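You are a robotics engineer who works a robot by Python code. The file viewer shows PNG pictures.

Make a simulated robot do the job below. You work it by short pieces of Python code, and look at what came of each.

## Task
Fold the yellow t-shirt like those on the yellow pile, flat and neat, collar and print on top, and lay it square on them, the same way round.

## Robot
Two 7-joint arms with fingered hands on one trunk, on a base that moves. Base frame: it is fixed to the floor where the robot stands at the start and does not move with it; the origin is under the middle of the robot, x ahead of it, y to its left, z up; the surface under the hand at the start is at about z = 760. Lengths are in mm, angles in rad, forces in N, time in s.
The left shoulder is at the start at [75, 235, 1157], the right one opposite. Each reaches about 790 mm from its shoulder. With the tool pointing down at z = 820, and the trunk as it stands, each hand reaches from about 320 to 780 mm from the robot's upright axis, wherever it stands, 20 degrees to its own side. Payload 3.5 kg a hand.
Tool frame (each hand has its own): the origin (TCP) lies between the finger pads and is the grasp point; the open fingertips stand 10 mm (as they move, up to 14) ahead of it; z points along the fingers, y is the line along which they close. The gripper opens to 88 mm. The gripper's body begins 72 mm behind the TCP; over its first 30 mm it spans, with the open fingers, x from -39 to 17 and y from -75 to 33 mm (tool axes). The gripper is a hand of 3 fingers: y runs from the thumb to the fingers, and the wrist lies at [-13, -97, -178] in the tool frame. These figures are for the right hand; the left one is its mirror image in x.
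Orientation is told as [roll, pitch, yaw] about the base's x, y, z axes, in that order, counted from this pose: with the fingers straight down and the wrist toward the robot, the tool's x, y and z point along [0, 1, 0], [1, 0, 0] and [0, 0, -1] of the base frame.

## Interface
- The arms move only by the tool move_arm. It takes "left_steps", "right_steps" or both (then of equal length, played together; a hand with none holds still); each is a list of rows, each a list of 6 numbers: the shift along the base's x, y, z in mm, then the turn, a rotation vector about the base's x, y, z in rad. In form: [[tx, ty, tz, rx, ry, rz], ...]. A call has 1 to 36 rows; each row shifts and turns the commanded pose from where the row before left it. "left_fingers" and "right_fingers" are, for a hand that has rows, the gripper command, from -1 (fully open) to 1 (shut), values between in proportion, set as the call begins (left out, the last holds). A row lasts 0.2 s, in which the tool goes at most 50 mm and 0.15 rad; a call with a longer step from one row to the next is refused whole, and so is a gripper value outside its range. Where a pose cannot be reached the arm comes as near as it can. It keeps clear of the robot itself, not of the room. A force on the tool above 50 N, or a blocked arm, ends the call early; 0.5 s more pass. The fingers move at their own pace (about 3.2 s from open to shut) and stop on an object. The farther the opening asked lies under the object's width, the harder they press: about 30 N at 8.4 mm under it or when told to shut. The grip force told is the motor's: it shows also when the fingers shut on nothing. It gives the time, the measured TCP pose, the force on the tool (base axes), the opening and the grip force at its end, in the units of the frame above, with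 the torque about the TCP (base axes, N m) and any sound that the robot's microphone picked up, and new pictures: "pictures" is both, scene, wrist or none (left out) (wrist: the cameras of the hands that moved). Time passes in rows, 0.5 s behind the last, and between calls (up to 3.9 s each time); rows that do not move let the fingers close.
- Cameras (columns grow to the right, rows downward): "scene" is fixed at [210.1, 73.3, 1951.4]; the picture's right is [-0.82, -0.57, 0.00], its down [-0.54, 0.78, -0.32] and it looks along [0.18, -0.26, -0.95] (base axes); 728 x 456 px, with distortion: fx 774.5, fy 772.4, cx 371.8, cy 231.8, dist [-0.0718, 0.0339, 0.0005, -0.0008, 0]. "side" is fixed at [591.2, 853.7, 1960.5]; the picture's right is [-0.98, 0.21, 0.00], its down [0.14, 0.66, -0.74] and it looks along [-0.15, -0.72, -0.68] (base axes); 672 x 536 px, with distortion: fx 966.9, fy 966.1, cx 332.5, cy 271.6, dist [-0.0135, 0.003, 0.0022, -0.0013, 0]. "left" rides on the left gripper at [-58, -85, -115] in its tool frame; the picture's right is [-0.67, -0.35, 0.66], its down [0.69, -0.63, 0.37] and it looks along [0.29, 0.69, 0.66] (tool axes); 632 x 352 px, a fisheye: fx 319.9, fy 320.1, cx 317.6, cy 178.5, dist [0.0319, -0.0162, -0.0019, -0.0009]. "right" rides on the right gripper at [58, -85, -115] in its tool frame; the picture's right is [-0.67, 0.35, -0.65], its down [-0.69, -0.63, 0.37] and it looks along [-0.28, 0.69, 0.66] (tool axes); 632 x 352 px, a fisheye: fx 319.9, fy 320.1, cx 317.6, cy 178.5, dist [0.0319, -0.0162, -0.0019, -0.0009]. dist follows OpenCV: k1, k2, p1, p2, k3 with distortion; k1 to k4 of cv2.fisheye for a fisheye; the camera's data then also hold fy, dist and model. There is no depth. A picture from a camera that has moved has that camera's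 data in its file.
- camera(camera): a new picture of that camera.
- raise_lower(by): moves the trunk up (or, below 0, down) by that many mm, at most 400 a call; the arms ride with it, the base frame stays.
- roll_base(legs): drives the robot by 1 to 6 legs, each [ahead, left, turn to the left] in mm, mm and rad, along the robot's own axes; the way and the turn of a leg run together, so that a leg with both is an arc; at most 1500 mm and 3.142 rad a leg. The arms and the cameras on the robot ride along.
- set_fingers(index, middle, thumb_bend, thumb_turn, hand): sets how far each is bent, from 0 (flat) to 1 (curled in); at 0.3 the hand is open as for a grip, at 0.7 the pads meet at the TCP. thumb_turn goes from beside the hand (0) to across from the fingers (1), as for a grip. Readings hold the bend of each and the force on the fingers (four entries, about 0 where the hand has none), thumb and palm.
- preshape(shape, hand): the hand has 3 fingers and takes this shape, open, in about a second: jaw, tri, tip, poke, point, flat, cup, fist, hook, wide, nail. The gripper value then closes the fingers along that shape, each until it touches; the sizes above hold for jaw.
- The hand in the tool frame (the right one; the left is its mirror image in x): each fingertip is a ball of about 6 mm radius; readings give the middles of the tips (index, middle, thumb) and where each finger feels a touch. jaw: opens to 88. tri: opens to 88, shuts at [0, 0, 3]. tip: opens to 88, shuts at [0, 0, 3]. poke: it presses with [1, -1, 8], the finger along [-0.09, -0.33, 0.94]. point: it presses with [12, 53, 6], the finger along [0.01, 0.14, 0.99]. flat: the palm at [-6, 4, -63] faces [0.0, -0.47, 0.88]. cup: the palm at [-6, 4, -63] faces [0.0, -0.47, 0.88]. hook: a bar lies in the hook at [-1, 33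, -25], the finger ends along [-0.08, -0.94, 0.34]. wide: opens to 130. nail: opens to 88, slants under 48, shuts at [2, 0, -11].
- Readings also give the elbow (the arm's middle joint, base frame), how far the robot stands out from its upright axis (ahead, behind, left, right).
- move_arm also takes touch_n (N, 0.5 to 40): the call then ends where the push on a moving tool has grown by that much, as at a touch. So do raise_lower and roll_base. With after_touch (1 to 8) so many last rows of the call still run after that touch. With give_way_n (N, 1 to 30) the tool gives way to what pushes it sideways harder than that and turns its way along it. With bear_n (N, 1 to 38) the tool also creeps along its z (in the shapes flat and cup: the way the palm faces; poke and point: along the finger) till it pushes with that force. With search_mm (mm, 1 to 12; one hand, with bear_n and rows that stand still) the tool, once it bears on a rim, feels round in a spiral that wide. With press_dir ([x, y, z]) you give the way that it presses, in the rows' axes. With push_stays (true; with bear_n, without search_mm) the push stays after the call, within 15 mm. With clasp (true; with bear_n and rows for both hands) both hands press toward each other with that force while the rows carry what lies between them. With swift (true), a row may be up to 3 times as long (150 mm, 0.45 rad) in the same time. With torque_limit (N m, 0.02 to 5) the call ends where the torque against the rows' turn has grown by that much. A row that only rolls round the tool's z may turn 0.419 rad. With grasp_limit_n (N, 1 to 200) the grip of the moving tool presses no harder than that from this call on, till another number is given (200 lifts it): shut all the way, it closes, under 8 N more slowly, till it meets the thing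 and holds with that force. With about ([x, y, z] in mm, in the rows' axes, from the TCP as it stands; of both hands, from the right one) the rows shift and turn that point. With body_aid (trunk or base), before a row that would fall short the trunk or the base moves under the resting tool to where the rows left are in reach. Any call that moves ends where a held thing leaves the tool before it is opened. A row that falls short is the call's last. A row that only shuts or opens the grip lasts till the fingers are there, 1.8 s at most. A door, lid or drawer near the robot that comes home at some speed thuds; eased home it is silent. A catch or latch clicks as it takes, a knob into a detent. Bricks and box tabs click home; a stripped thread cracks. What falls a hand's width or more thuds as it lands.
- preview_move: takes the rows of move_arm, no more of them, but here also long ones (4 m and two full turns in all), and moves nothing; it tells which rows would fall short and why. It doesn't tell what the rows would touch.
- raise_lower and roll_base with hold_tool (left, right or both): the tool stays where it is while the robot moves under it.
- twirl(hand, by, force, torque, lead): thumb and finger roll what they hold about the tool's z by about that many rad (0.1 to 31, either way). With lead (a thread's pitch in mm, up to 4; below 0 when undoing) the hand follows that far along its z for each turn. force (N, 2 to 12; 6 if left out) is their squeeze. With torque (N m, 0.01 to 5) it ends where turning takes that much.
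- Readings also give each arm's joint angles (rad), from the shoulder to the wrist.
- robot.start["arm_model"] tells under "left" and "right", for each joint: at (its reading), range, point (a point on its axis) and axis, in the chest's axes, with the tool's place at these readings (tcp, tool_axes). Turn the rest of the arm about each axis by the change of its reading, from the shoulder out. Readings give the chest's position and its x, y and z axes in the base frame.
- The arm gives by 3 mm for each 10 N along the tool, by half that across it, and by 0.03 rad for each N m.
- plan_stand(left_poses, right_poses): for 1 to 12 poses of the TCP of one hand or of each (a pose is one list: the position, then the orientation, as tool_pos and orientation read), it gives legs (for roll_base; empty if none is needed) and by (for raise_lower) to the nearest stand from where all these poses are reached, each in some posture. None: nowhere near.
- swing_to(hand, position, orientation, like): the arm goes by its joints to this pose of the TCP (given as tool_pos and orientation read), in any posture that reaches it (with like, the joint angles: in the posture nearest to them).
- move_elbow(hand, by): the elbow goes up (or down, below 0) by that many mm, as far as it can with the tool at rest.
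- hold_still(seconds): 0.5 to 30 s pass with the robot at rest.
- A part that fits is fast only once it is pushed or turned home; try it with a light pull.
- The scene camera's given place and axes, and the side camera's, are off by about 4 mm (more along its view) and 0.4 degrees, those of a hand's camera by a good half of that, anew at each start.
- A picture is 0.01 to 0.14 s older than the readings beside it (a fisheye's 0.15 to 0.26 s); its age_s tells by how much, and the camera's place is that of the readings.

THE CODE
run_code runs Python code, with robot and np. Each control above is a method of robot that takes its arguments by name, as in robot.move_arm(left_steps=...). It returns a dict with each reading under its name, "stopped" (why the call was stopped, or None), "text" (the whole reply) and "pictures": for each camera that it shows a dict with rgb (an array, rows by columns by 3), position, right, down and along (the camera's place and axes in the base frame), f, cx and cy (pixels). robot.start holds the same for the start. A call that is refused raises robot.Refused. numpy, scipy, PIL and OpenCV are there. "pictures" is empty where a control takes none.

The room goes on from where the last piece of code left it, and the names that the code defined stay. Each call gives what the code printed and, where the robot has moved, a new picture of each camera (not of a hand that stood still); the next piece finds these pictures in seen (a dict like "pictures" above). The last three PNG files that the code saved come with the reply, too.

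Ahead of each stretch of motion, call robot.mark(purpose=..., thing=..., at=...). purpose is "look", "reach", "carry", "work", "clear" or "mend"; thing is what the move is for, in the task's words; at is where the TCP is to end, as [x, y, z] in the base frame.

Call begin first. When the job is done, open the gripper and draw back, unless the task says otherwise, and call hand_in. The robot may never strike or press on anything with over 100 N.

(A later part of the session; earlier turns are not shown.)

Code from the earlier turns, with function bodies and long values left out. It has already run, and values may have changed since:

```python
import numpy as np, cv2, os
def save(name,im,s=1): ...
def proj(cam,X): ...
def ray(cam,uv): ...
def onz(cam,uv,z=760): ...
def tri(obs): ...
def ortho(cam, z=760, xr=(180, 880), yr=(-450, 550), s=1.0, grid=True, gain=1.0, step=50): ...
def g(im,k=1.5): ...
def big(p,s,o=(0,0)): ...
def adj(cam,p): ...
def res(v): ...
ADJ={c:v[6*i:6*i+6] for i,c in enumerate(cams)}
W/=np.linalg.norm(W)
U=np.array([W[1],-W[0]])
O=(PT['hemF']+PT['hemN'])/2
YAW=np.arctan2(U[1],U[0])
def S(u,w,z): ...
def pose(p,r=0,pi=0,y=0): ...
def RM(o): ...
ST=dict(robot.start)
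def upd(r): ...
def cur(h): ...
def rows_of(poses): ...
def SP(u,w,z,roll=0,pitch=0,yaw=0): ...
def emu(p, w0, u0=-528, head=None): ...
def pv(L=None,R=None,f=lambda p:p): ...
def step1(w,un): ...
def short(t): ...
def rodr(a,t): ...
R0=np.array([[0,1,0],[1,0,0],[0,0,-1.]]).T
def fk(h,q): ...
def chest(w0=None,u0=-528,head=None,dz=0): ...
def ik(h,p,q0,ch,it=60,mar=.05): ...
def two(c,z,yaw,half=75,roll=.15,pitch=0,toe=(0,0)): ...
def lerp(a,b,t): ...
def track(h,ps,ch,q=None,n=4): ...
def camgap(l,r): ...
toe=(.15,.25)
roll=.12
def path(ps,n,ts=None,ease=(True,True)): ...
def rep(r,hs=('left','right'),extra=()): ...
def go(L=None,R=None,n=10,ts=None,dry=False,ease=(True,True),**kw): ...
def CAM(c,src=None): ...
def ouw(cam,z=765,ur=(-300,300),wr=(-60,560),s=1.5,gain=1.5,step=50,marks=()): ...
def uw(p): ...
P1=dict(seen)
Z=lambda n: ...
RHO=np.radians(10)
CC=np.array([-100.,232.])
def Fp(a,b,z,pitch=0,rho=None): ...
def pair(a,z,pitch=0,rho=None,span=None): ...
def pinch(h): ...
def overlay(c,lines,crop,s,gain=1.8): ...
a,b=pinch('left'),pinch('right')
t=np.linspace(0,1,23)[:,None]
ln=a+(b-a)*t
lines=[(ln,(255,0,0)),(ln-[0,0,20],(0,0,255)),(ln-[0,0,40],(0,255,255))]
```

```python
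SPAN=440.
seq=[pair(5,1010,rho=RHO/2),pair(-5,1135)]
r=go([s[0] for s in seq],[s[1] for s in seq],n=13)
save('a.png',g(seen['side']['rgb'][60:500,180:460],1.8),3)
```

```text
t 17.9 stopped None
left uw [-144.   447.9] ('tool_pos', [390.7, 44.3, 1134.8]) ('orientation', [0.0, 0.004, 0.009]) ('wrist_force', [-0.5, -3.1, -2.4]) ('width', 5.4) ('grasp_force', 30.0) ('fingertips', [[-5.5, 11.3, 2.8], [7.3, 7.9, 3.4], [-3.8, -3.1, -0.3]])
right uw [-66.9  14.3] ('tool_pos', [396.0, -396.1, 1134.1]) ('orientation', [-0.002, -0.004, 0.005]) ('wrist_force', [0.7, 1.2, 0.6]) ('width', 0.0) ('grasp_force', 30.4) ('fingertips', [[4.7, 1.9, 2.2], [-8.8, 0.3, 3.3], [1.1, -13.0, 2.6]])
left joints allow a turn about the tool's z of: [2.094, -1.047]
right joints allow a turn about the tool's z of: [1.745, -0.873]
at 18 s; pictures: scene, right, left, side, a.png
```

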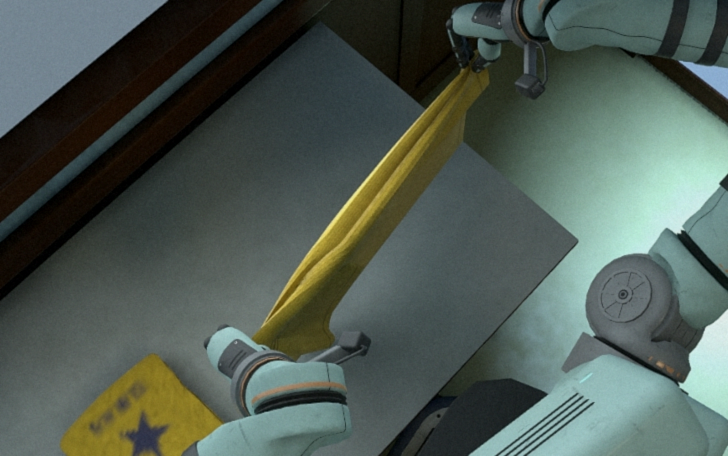

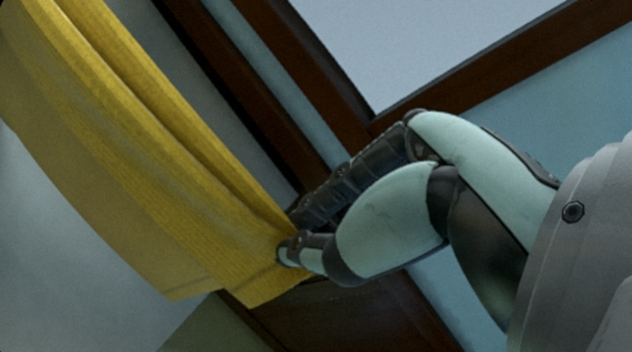

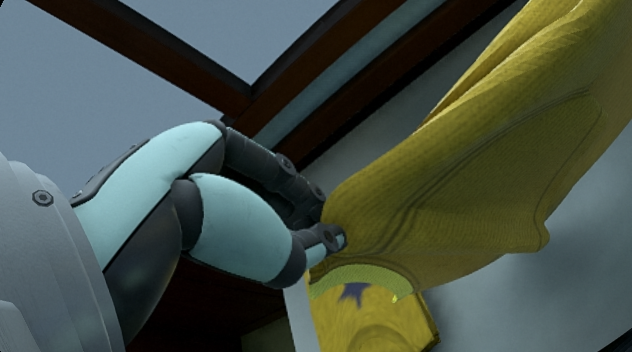

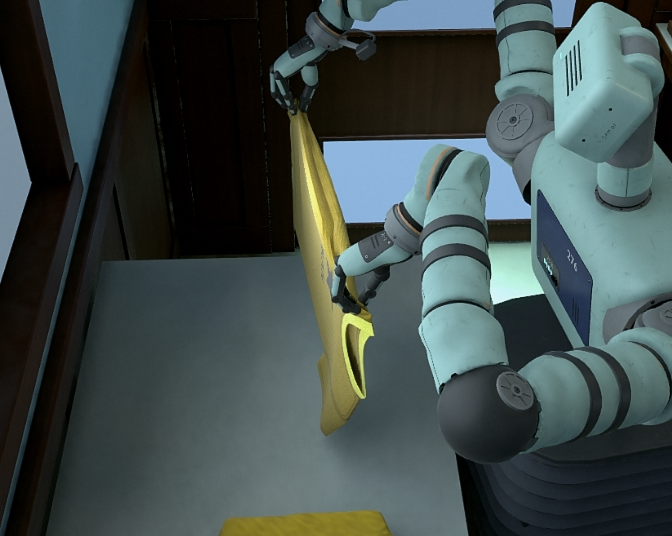

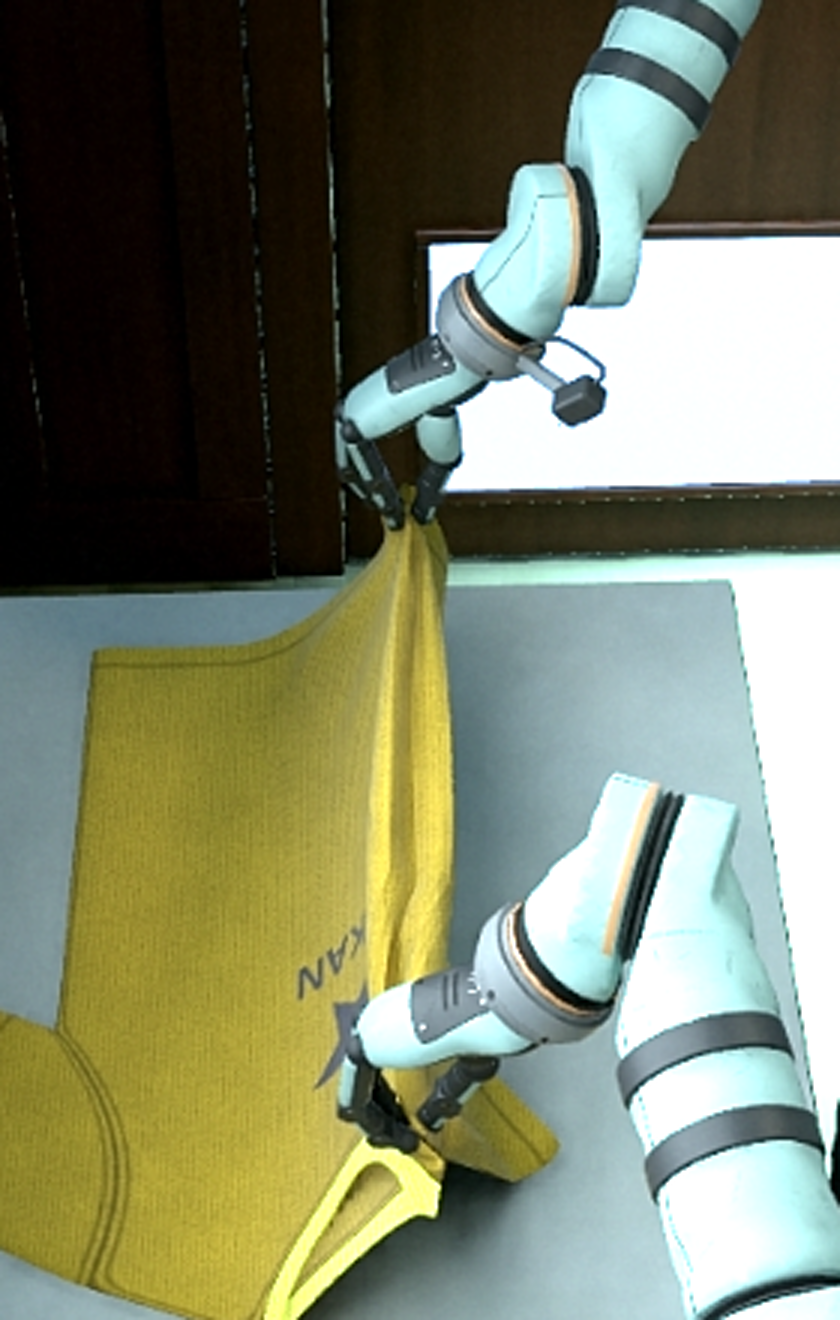

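```python
P3=dict(seen)
save('a.png',g(seen['side']['rgb'][70:460,250:420],1.9),3.5)
save('b.png',g(seen['scene']['rgb'][40:400,220:520],2.0),3.5)
save('c.png',g(seen['left']['rgb'][0:352,280:632],1.9),3.5)
```

```text
at 18 s; pictures: a.png, b.png, c.png
```

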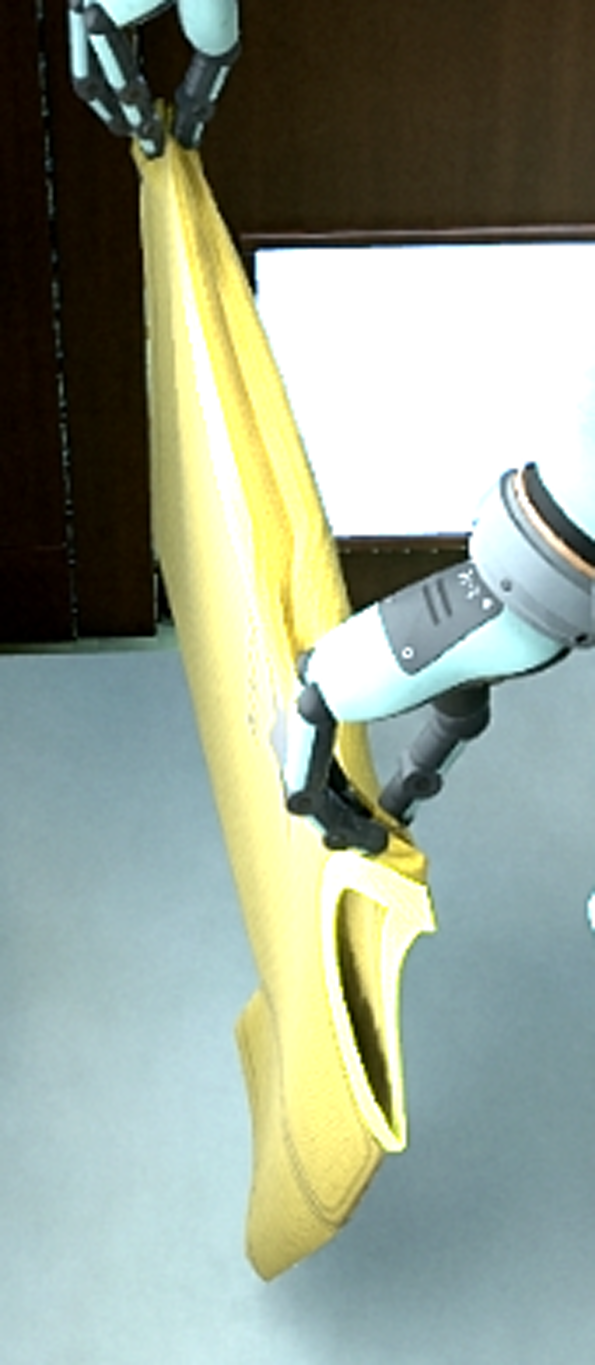

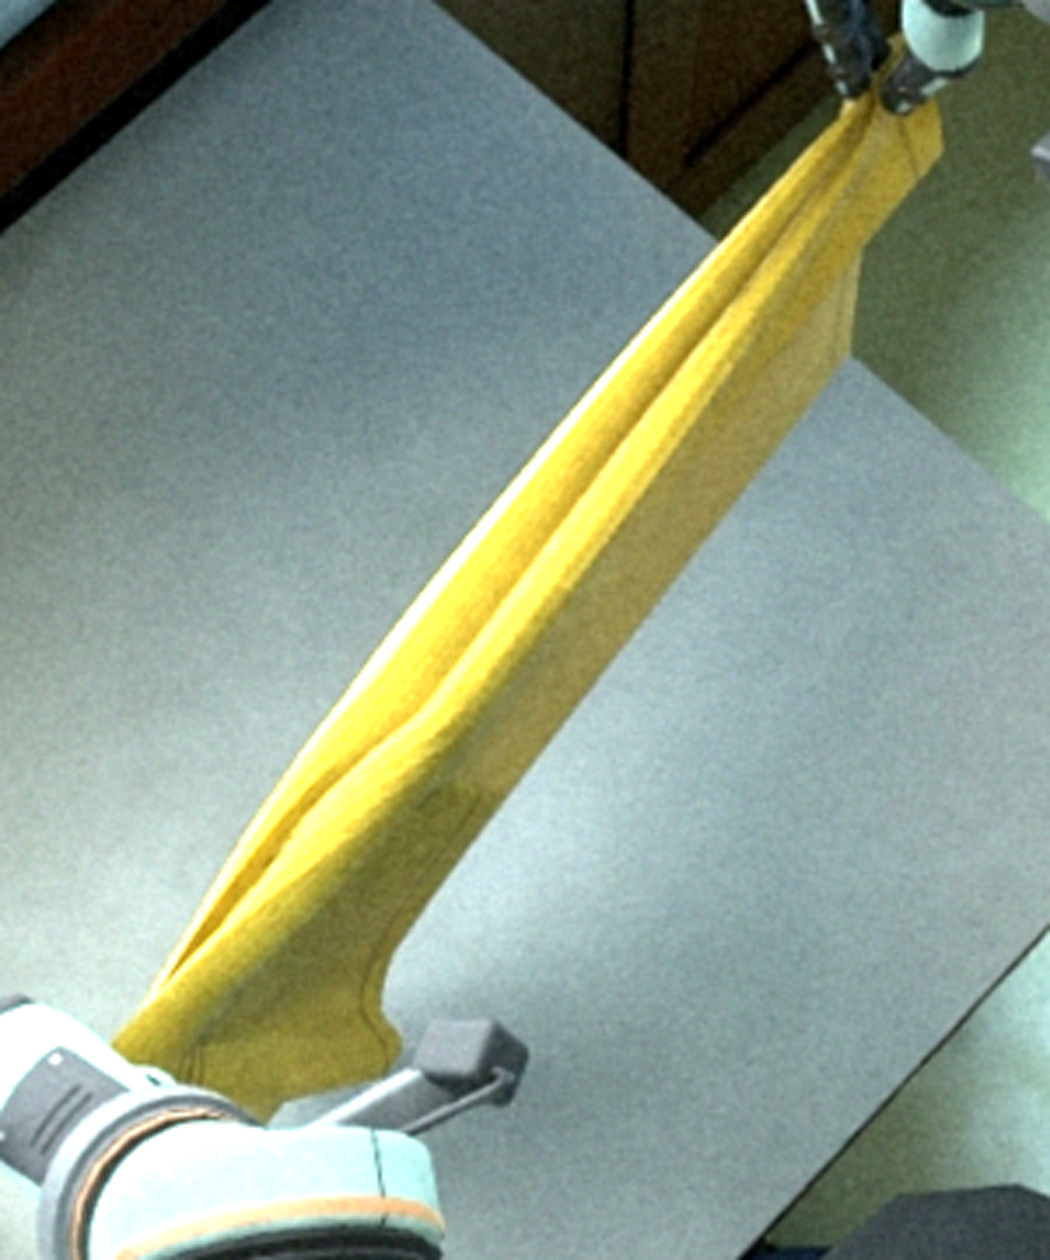

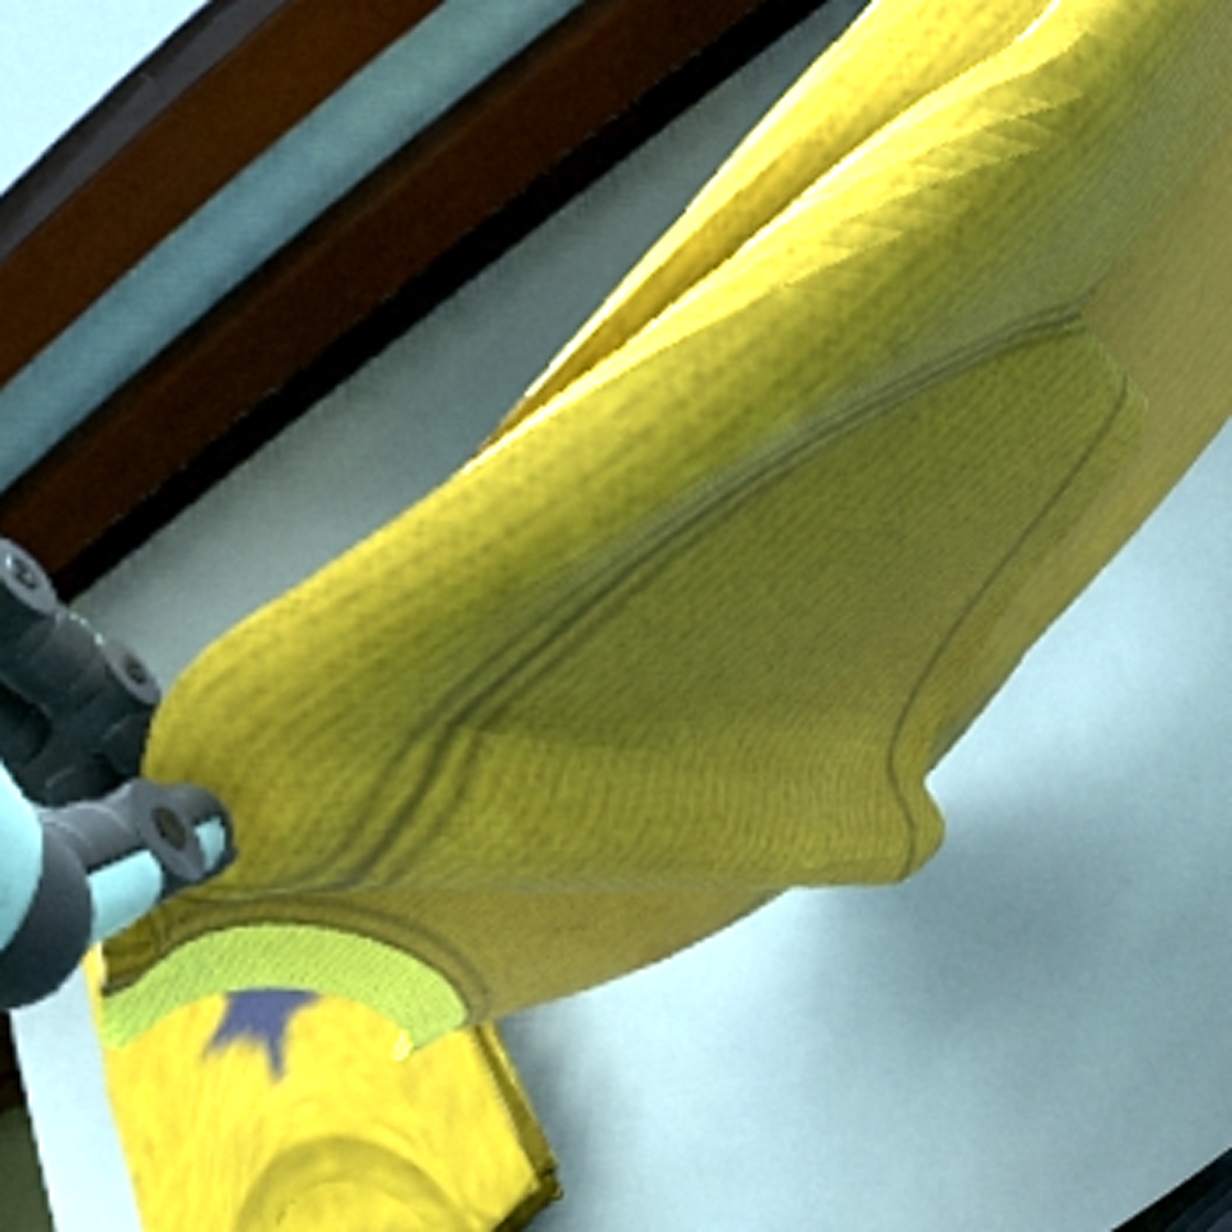

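```python
sc,sd,lf,rt=[CAM(c) for c in('scene','side','left','right')]
def show(n,t): print(n,t[0].round(1),'uw',uw(t[0]).round(1),t[1])
show('hem far',tri([(sc,big((850,360),3.5,(220,40))),(rt,(172,301)),(sd,big((152,545),3.5,(250,70)))]))
show('hem near',tri([(sc,big((941,150),3.5,(220,40))),(rt,(250,309))]))
show('near sleeve tip',tri([(sc,big((392,1068),3.5,(220,40))),(lf,big((925,878),3.5,(280,0)))]))
show('near sleeve low',tri([(sc,big((487,792),3.5,(220,40))),(lf,big((1145,410),3.5,(280,0)))]))
show('far collar',tri([(sd,big((398,1150),3.5,(250,70))),(lf,big((402,1058),3.5,(280,0)))]))
v=ray(sd,big((268,1282),3.5,(250,70)))[0]
for z in(765,775,785,800): p=onz(sd,big((268,1282),3.5,(250,70)),z)[0];print(z,p.round(),uw(p).round())
show('pile star tip',tri([(lf,big((277,1078),3.5,(280,0))),(adj(P1['scene'],ADJ['scene']),proj(sc,S(-80,627,820))[0])]))
save('a.png',np.hstack([ouw(lf,825,(-240,80),(490,770),2.4,gain=1.2),ouw(sc,825,(-240,80),(490,770),2.4)]))
```

```text
hem far [ 393.3 -418.1  873.5] uw [-65.9  -7.9] [5.6, 3.8, 8.9]
hem near [ 373.4 -418.3 1070. ] uw [-85.6 -11.3] [0.4, 0.4]
near sleeve tip [ 348.3  -33.8 1009.2] uw [-173.1  363.9] [1.7, 1.7]
near sleeve low [ 375.3 -131.6 1030.2] uw [-130.4  271.8] [1.3, 1.3]
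far collar [ 393.4   84.9 1003.7] uw [-147.9  488.4] [1.5, 1.5]
765 [418. -47. 765.] [-102.  363.]
775 [419. -39. 775.] [-102.  370.]
785 [421. -32. 785.] [-102.  378.]
800 [423. -20. 800.] [-101.  389.]
pile star tip [478.3 209.4 834. ] uw [-84.5 625.1] [1.4, 1.4]
at 18 s; pictures: a.png
```

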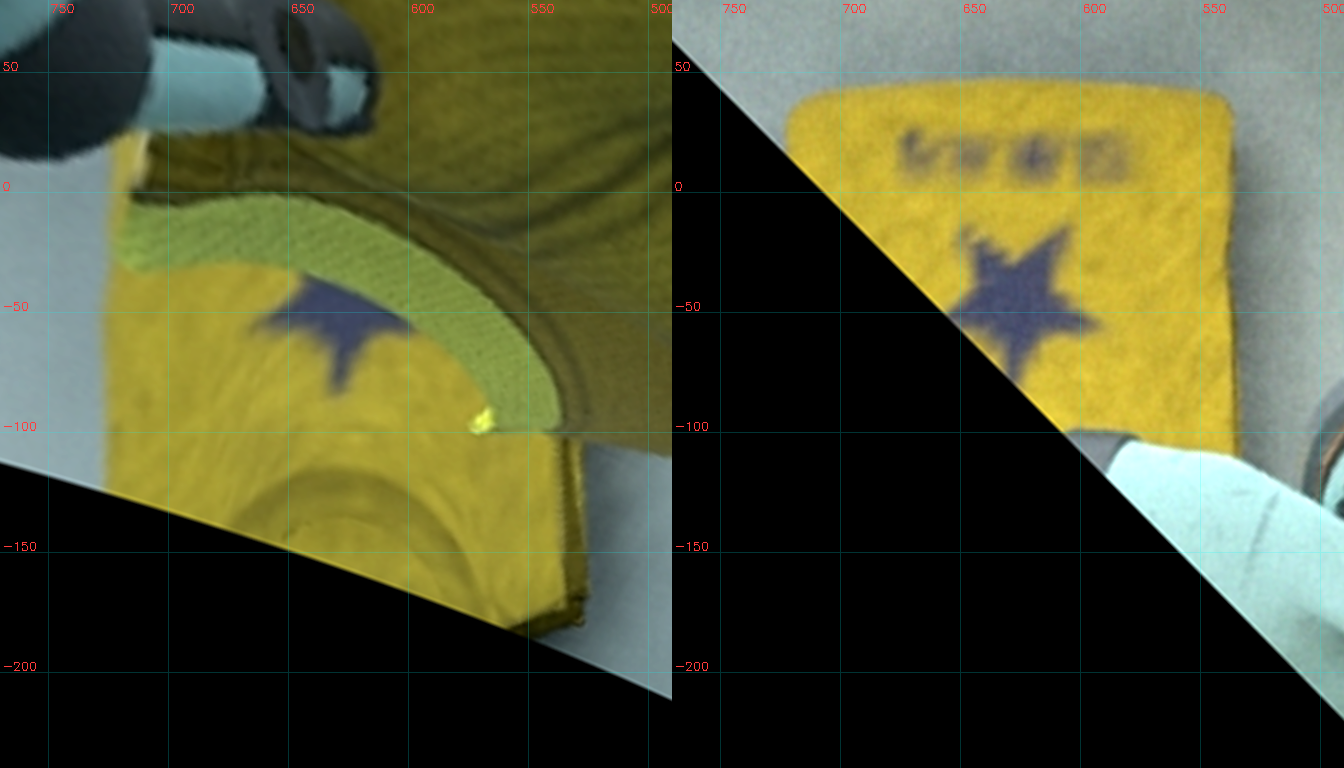

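```python
for dz in(0,-60):
  for hd in(-15,-25,-35):
    for wb in(360,410,460):
        ch=chest(wb,-550,YAW+np.radians(hd),dz)
        sq=[two((22,255),z,-np.pi/2+RHO,toe=toe,roll=roll) for z in(880,772,1075)]
        el,ql=track('left',[s[0] for s in sq],ch);er,qr=track('right',[s[1] for s in sq],ch)
        print(dz,hd,wb,el,er)
seq=[pair(15,1117),pair(75,1080),pair(160,1005),pair(222,952)]
go([s[0] for s in seq],[s[1] for s in seq],n=16,dry=True)
```

```text
0 -15 360 [0, 31, 0] [44, 52, 0]
0 -15 410 [15, 46, 123] [65, 68, 0]
0 -15 460 [46, 77, 43] [59, 0, 148]
0 -25 360 [0, 0, 0] [19, 6, 0]
0 -25 410 [0, 1, 0] [22, 0, 0]
0 -25 460 [0, 30, 0] [3, 0, 173]
0 -35 360 [0, 0, 0] [0, 54, 0]
0 -35 410 [0, 0, 0] [0, 0, 0]
0 -35 460 [0, 0, 0] [0, 0, 0]
-60 -15 360 [0, 5, 4] [14, 24, 0]
-60 -15 410 [55, 27, 33] [28, 44, 0]
-60 -15 460 [38, 57, 57] [34, 55, 0]
-60 -25 360 [0, 0, 0] [0, 9, 0]
-60 -25 410 [0, 0, 0] [2, 10, 0]
-60 -25 460 [0, 18, 1621] [0, 0, 0]
-60 -35 360 [0, 0, 0] [0, 0, 0]
-60 -35 410 [0, 0, 0] [0, 0, 0]
-60 -35 460 [0, 0, 0] [0, 0, 0]
{'left_steps': (np.float64(22.6), np.float64(0.002)), 'right_steps': (np.float64(22.6), np.float64(0.003))}
every row is in reach
left fingertips at the last pose, as now bent (base frame): [[630.0, 42.0, 949.0], [626.0, 54.0, 949.0], [616.0, 43.0, 952.0]]
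right fingertips at the last pose, as now bent (base frame): [[623.0, -388.0, 949.0], [624.0, -402.0, 949.0], [609.0, -392.0, 949.0]]
at 19 s; pictures: scene, side
```

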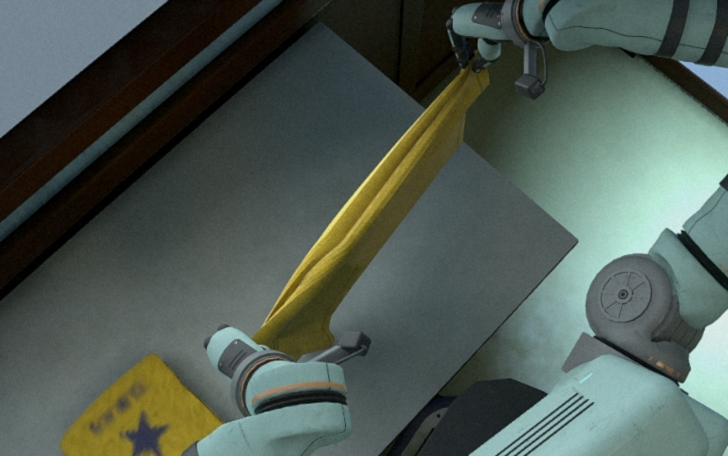

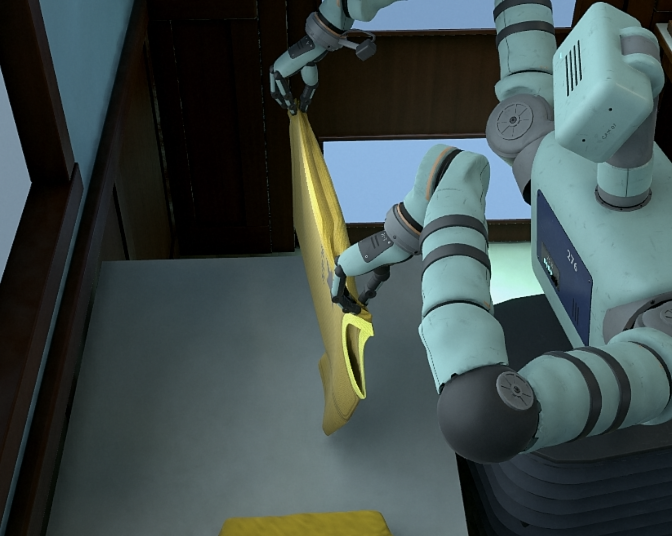

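```python
seq=[pair(12,1116),pair(65,1085),pair(125,1040)]
r=go([s[0] for s in seq],[s[1] for s in seq],n=10)
```

```text
t 21.3 stopped None
left uw [-15.1 470.6] ('tool_pos', [521.6, 45.7, 1040.1]) ('orientation', [0.0, 0.004, 0.007]) ('wrist_force', [-0.1, -1.8, -1.5]) ('width', 5.3) ('grasp_force', 29.9) ('fingertips', [[-5.5, 11.3, 2.8], [7.3, 7.9, 3.4], [-3.8, -3.1, -0.3]])
right uw [60.6 37.1] ('tool_pos', [525.5, -394.4, 1040.2]) ('orientation', [0.002, 0.0, 0.012]) ('wrist_force', [1.6, 0.2, 2.6]) ('width', 0.0) ('grasp_force', 30.2) ('fingertips', [[6.3, 0.9, 3.5], [-9.3, 1.1, 4.8], [1.1, -13.0, 2.6]])
left joints allow a turn about the tool's z of: [2.443, -1.396]
right joints allow a turn about the tool's z of: [1.396, -1.571]
at 21 s; pictures: scene, right, left, side
```

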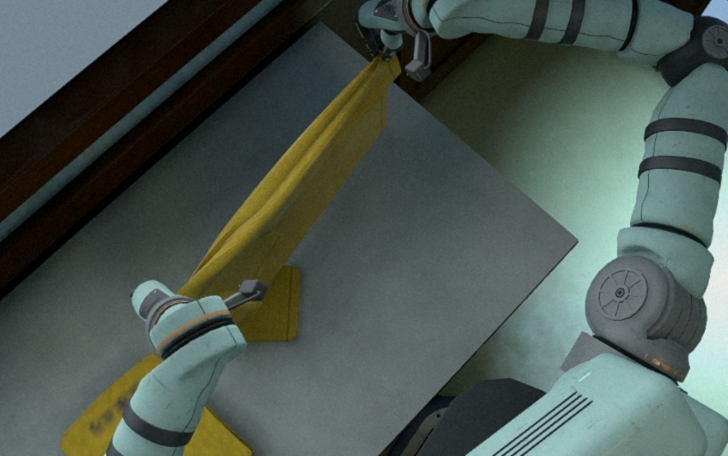

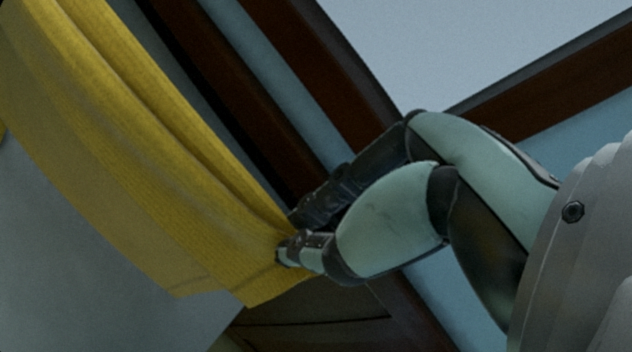

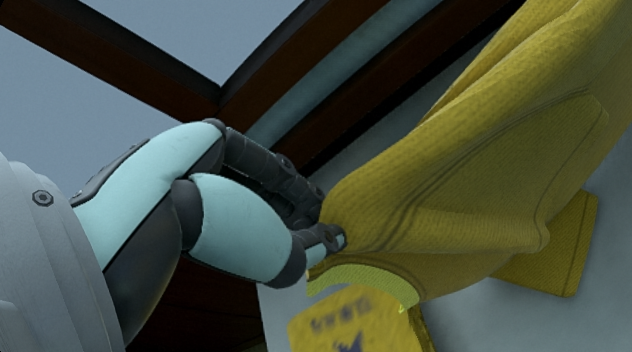

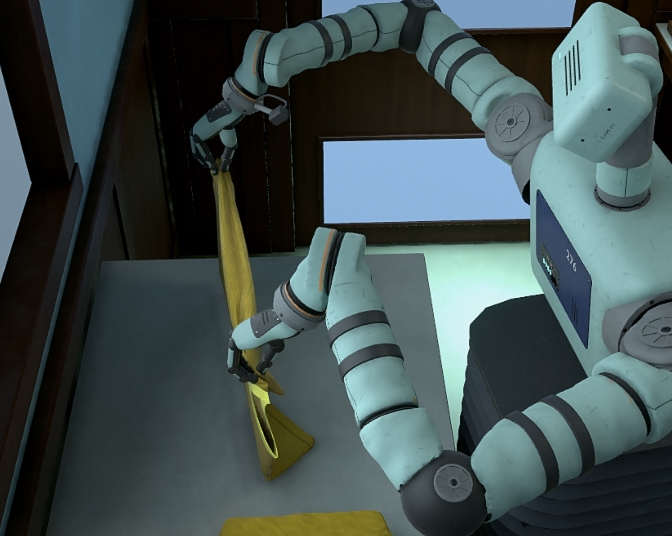

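```python
def ab(p):
    q=uw(p)-CC;return np.stack([q@[np.cos(RHO),np.sin(RHO)],q@[-np.sin(RHO),np.cos(RHO)]],-1)
def oab(cam,z=765,ar=(-80,300),br=(-300,320),s=1.8,gain=1.7,step=50,marks=()):
    As=np.arange(ar[1],ar[0],-1/s);Bs=np.arange(br[1],br[0],-1/s)
    Bg,Ag=np.meshgrid(Bs,As);q=CC+Ag.reshape(-1,1)*[np.cos(RHO),np.sin(RHO)]+Bg.reshape(-1,1)*[-np.sin(RHO),np.cos(RHO)]
    XY=O+q[:,:1]*U+q[:,1:]*W
    u=proj(cam,np.c_[XY,np.full(len(XY),z)]).reshape(Ag.shape+(2,)).astype(np.float32)
    im=g(cv2.remap(np.ascontiguousarray(cam['rgb']),u[...,0],u[...,1],cv2.INTER_CUBIC),gain);ov=im.copy()
    for x in range(int(np.ceil(ar[0]/step)*step),int(ar[1]),step):
        r=int(round((ar[1]-x)*s));cv2.line(ov,(0,r),(im.shape[1],r),(0,255,255),1)
        for t in(im,ov):cv2.putText(t,str(x),(2,r-2),0,0.4,(255,60,60),1)
    for y in range(int(np.ceil(br[0]/step)*step),int(br[1]),step):
        c=int(round((br[1]-y)*s));cv2.line(ov,(c,0),(c,im.shape[0]),(0,255,255),1)
        for t in(im,ov):cv2.putText(t,str(y),(c+2,12),0,0.4,(255,60,60),1)
    im=cv2.addWeighted(im,0.8,ov,0.2,0)
    for m in marks: cv2.circle(im,(int((br[1]-m[1])*s),int((ar[1]-m[0])*s)),int(6*s),(255,0,0),1)
    return im
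sc,sd,lf,rt=[CAM(c) for c in('scene','side','left','right')]
save('a.png',np.vstack([oab(sc,ar=(-30,220)),oab(lf,ar=(-30,220))]))
t=tri([(sc,(386,127)),(rt,(172,297))]);print(t,ab(t[0]))
t=tri([(sc,(296,341)),(lf,(573,297)),(sd,(315,441))]);print(t,ab(t[0]))
```

```text
(array([ 522.09777479, -408.80352802,  784.82668824]), [0.2, 0.2]) [ 120.79090824 -234.22207586]
(array([436.5846709 , -36.42375574, 768.93327295]), [2.7, 1.9, 1.2]) [ 39.19945287 139.03657461]
at 21 s; pictures: a.png
```

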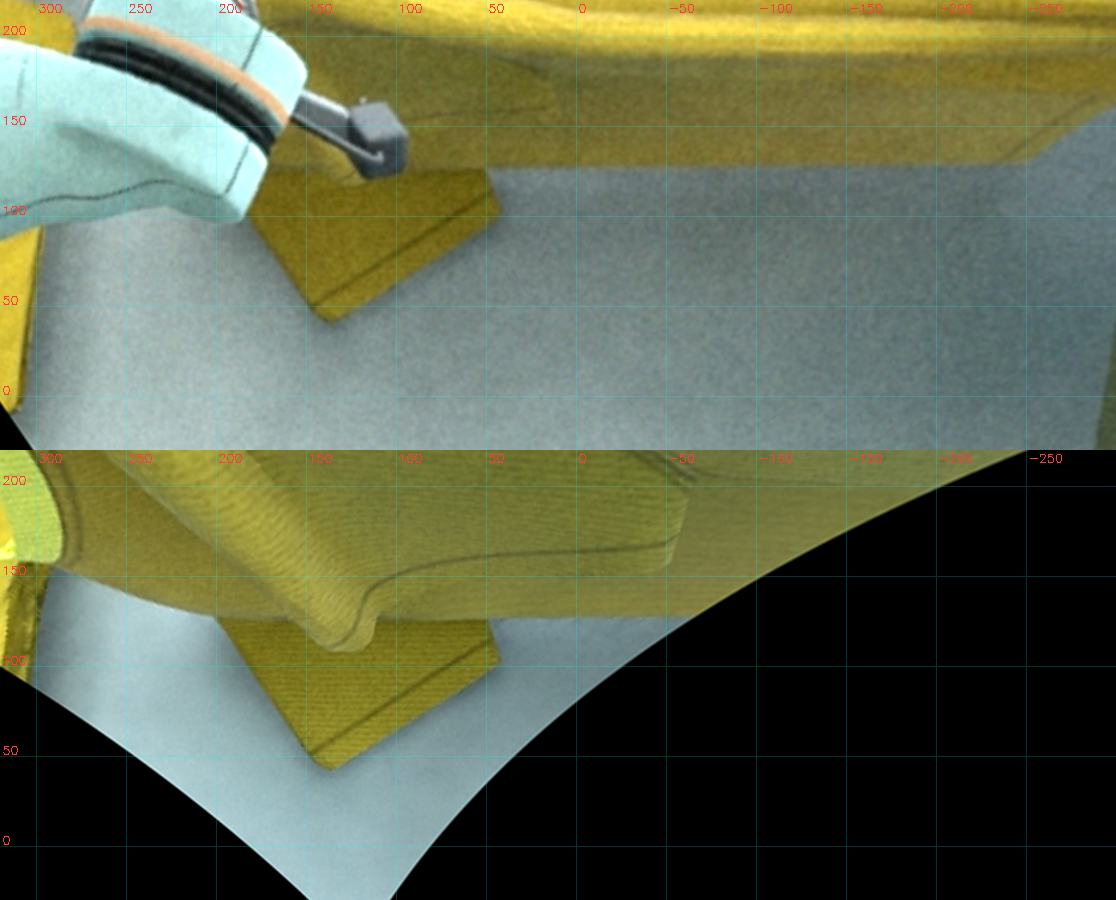

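```python
save('a.png',g(seen['side']['rgb'][300:490,210:340],1.9),6)
t=tri([(sd,(283,394)),(lf,big((925,878),3.5,(280,0)))]);print(t,ab(t[0]))
```

```text
(array([481.74978905, -33.5394678 , 894.91773264]), [1.1, 1.1]) [ 84.39241109 141.44562871]
at 21 s; pictures: a.png
```

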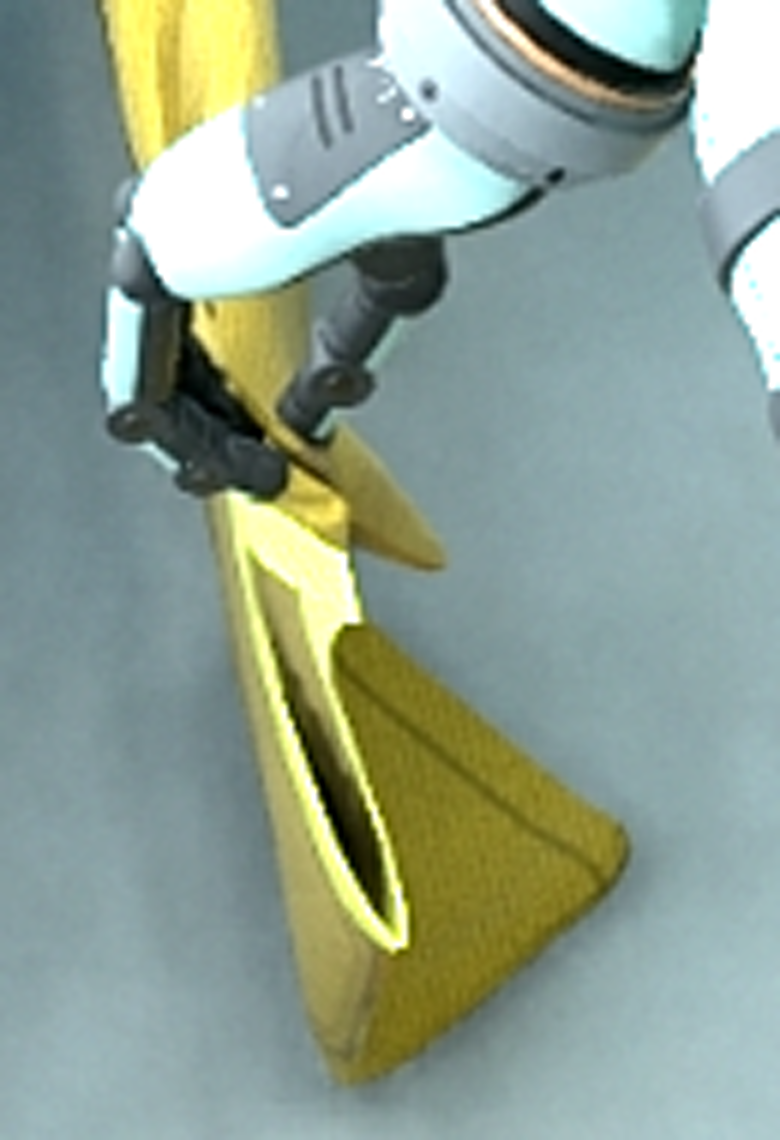

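```python
seq=[pair(152,1016,-.04),pair(250,928,-.25)]
go([s[0] for s in seq],[s[1] for s in seq],n=10,dry=True)
r=go([s[0] for s in seq],[s[1] for s in seq],n=10)
```

```text
{'left_steps': (np.float64(20.8), np.float64(0.032)), 'right_steps': (np.float64(21.1), np.float64(0.032))}
every row is in reach
left fingertips at the last pose, as now bent (base frame): [[658.0, 42.0, 928.0], [654.0, 54.0, 927.0], [644.0, 43.0, 927.0]]
right fingertips at the last pose, as now bent (base frame): [[652.0, -387.0, 925.0], [653.0, -402.0, 924.0], [639.0, -392.0, 922.0]]
t 25.7 stopped None
left uw [107.6 492.1] ('tool_pos', [646.1, 46.9, 927.4]) ('orientation', [0.004, -0.25, 0.014]) ('wrist_force', [-0.8, -2.7, -1.2]) ('width', 4.2) ('grasp_force', 30.4) ('fingertips', [[-4.8, 10.7, 4.1], [11.7, 4.5, 2.9], [-3.5, -1.8, -0.2]])
right uw [184.4  58.8] ('tool_pos', [651.2, -393.2, 927.7]) ('orientation', [0.003, -0.243, 0.014]) ('wrist_force', [0.7, 0.7, 1.2]) ('width', 0.0) ('grasp_force', 30.1) ('fingertips', [[6.3, 0.9, 3.5], [-9.3, 1.1, 4.8], [1.3, -12.2, 3.0]])
left joints allow a turn about the tool's z of: [1.92, -1.396]
right joints allow a turn about the tool's z of: [2.269, -1.222]
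at 26 s; pictures: scene, right, left, side
```

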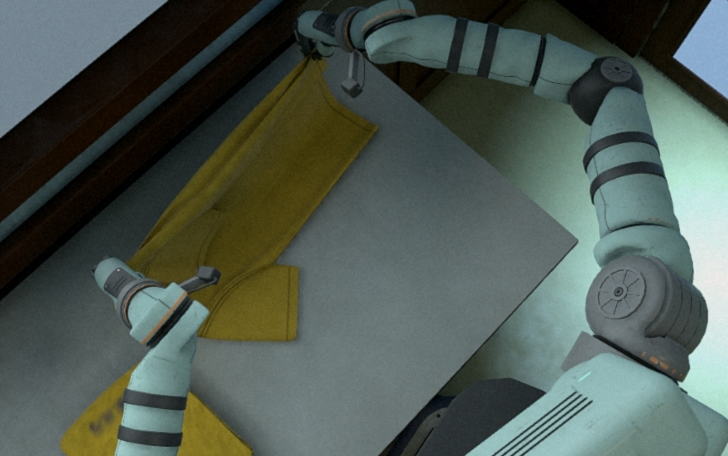

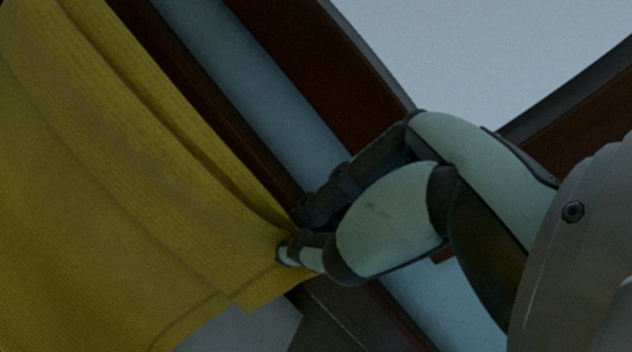

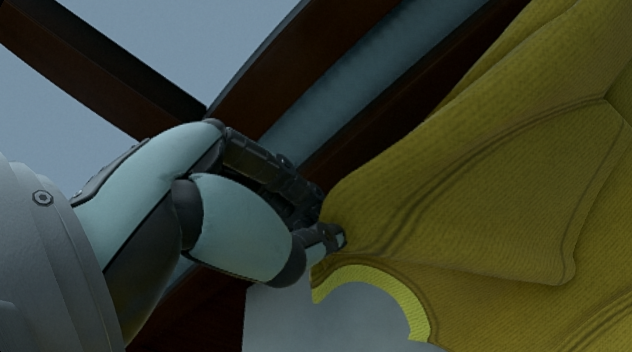

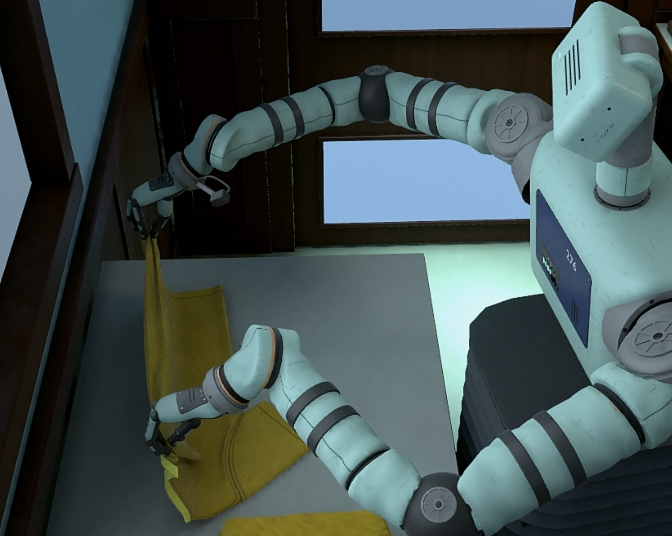

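```python
sc,sd,lf,rt=[CAM(c) for c in('scene','side','left','right')]
save('a.png',np.vstack([oab(sc,ar=(0,300)),oab(sd,ar=(0,300))]))
save('b.png',g(seen['side']['rgb'][220:536,110:330],1.9),4)
```

```text
at 26 s; pictures: a.png, b.png
```

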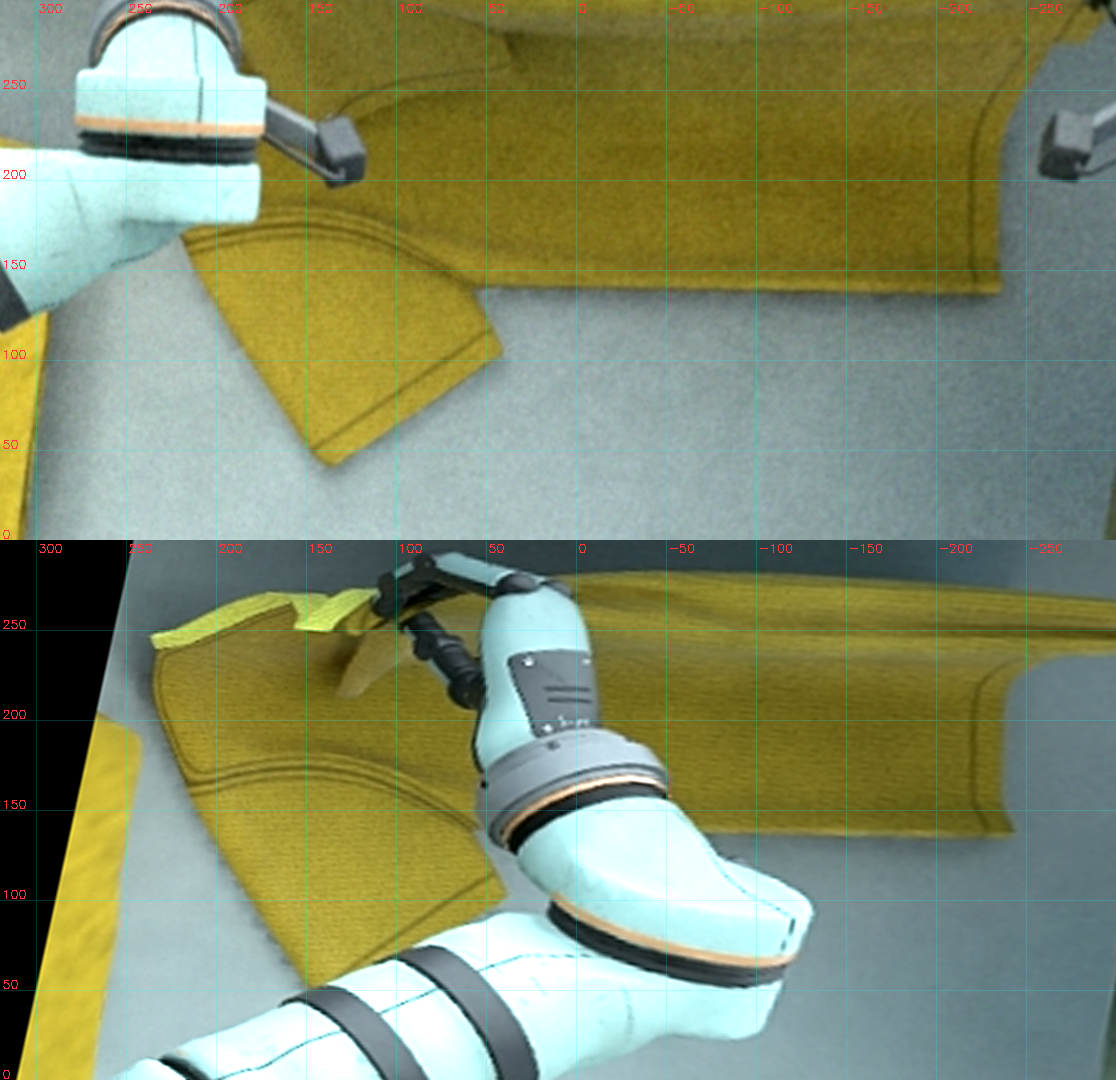

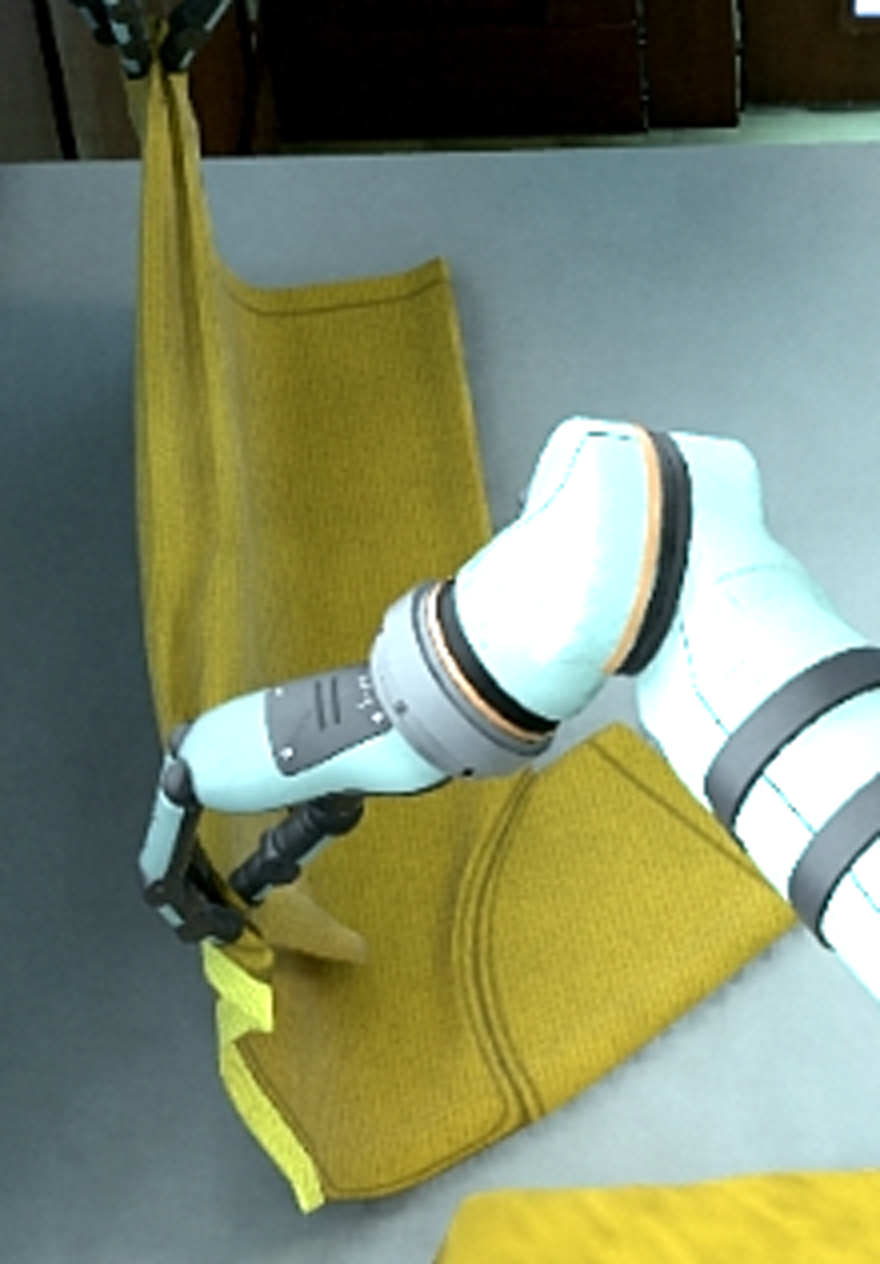

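```python
seq=[pair(215,906,-.35),pair(170,884,-.45),pair(120,843,-.52),pair(85,810,-.55),pair(50,787,-.55)]
go([s[0] for s in seq],[s[1] for s in seq],n=18,dry=True)
r=go([s[0] for s in seq],[s[1] for s in seq],n=18)
```

```text
{'left_steps': (np.float64(18.2), np.float64(0.033)), 'right_steps': (np.float64(18.3), np.float64(0.035))}
every row is in reach
left fingertips at the last pose, as now bent (base frame): [[458.0, 39.0, 789.0], [452.0, 50.0, 788.0], [446.0, 39.0, 787.0]]
right fingertips at the last pose, as now bent (base frame): [[453.0, -388.0, 785.0], [454.0, -403.0, 784.0], [442.0, -393.0, 778.0]]
t 30.7 stopped None
left uw [-88.9 457.8] ('tool_pos', [446.7, 45.1, 787.7]) ('orientation', [-0.009, -0.548, 0.009]) ('wrist_force', [0.3, -2.1, -1.4]) ('width', 2.9) ('grasp_force', 30.0) ('fingertips', [[-4.5, 9.3, 4.5], [6.0, 4.5, 2.1], [-5.4, -1.8, -0.1]])
right uw [-12.7  24.7] ('tool_pos', [451.1, -394.6, 787.7]) ('orientation', [-0.005, -0.552, 0.01]) ('wrist_force', [3.4, 1.7, 1.0]) ('width', 0.0) ('grasp_force', 29.6) ('fingertips', [[6.2, 2.3, 3.1], [-8.8, 1.9, 4.4], [1.3, -12.2, 3.0]])
left joints allow a turn about the tool's z of: [3.142, -1.047]
right joints allow a turn about the tool's z of: [1.745, -4.363]
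at 31 s; pictures: scene, right, left, side
```

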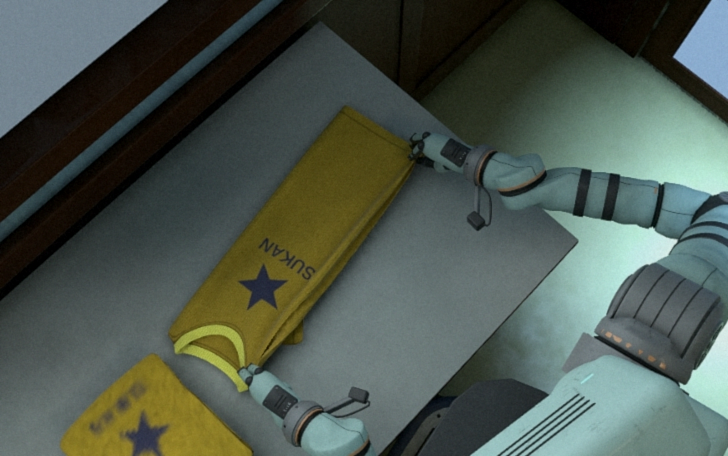

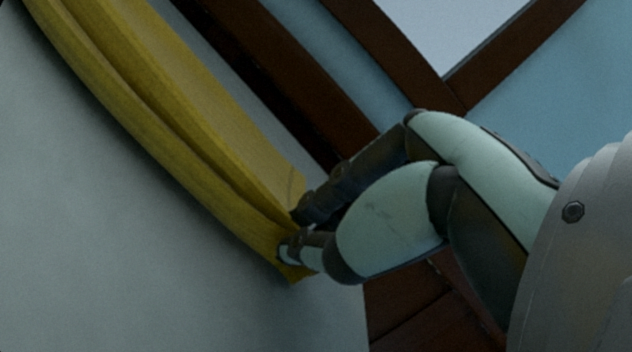

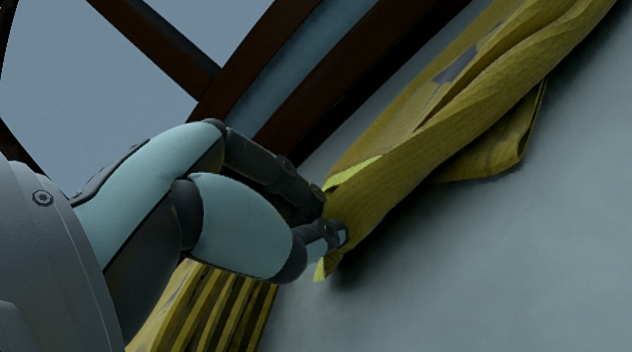

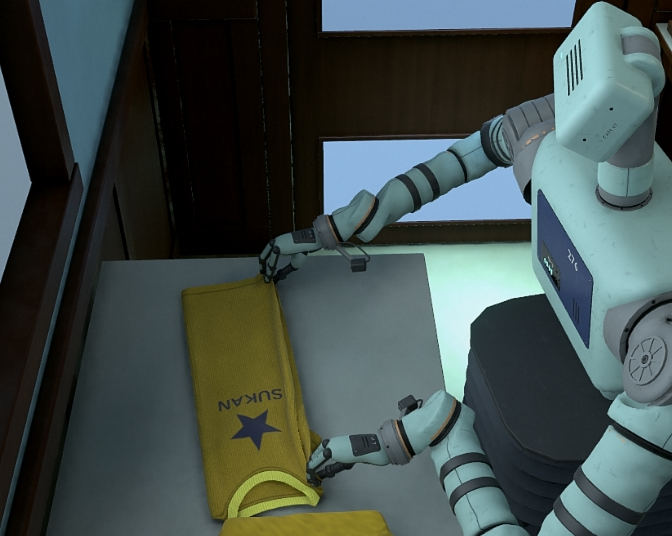

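```python
sc,sd,lf,rt=[CAM(c) for c in('scene','side','left','right')]
save('a.png',np.vstack([oab(sc,780,ar=(-20,270),s=2.1),oab(sd,780,ar=(-20,270),s=2.1)]))
save('b.png',g(seen['left']['rgb'][0:300,280:632],2.2),3.5)
save('c.png',g(seen['side']['rgb'][240:536,160:370],1.9),4.5)
```

```text
at 31 s; pictures: a.png, b.png, c.png
```

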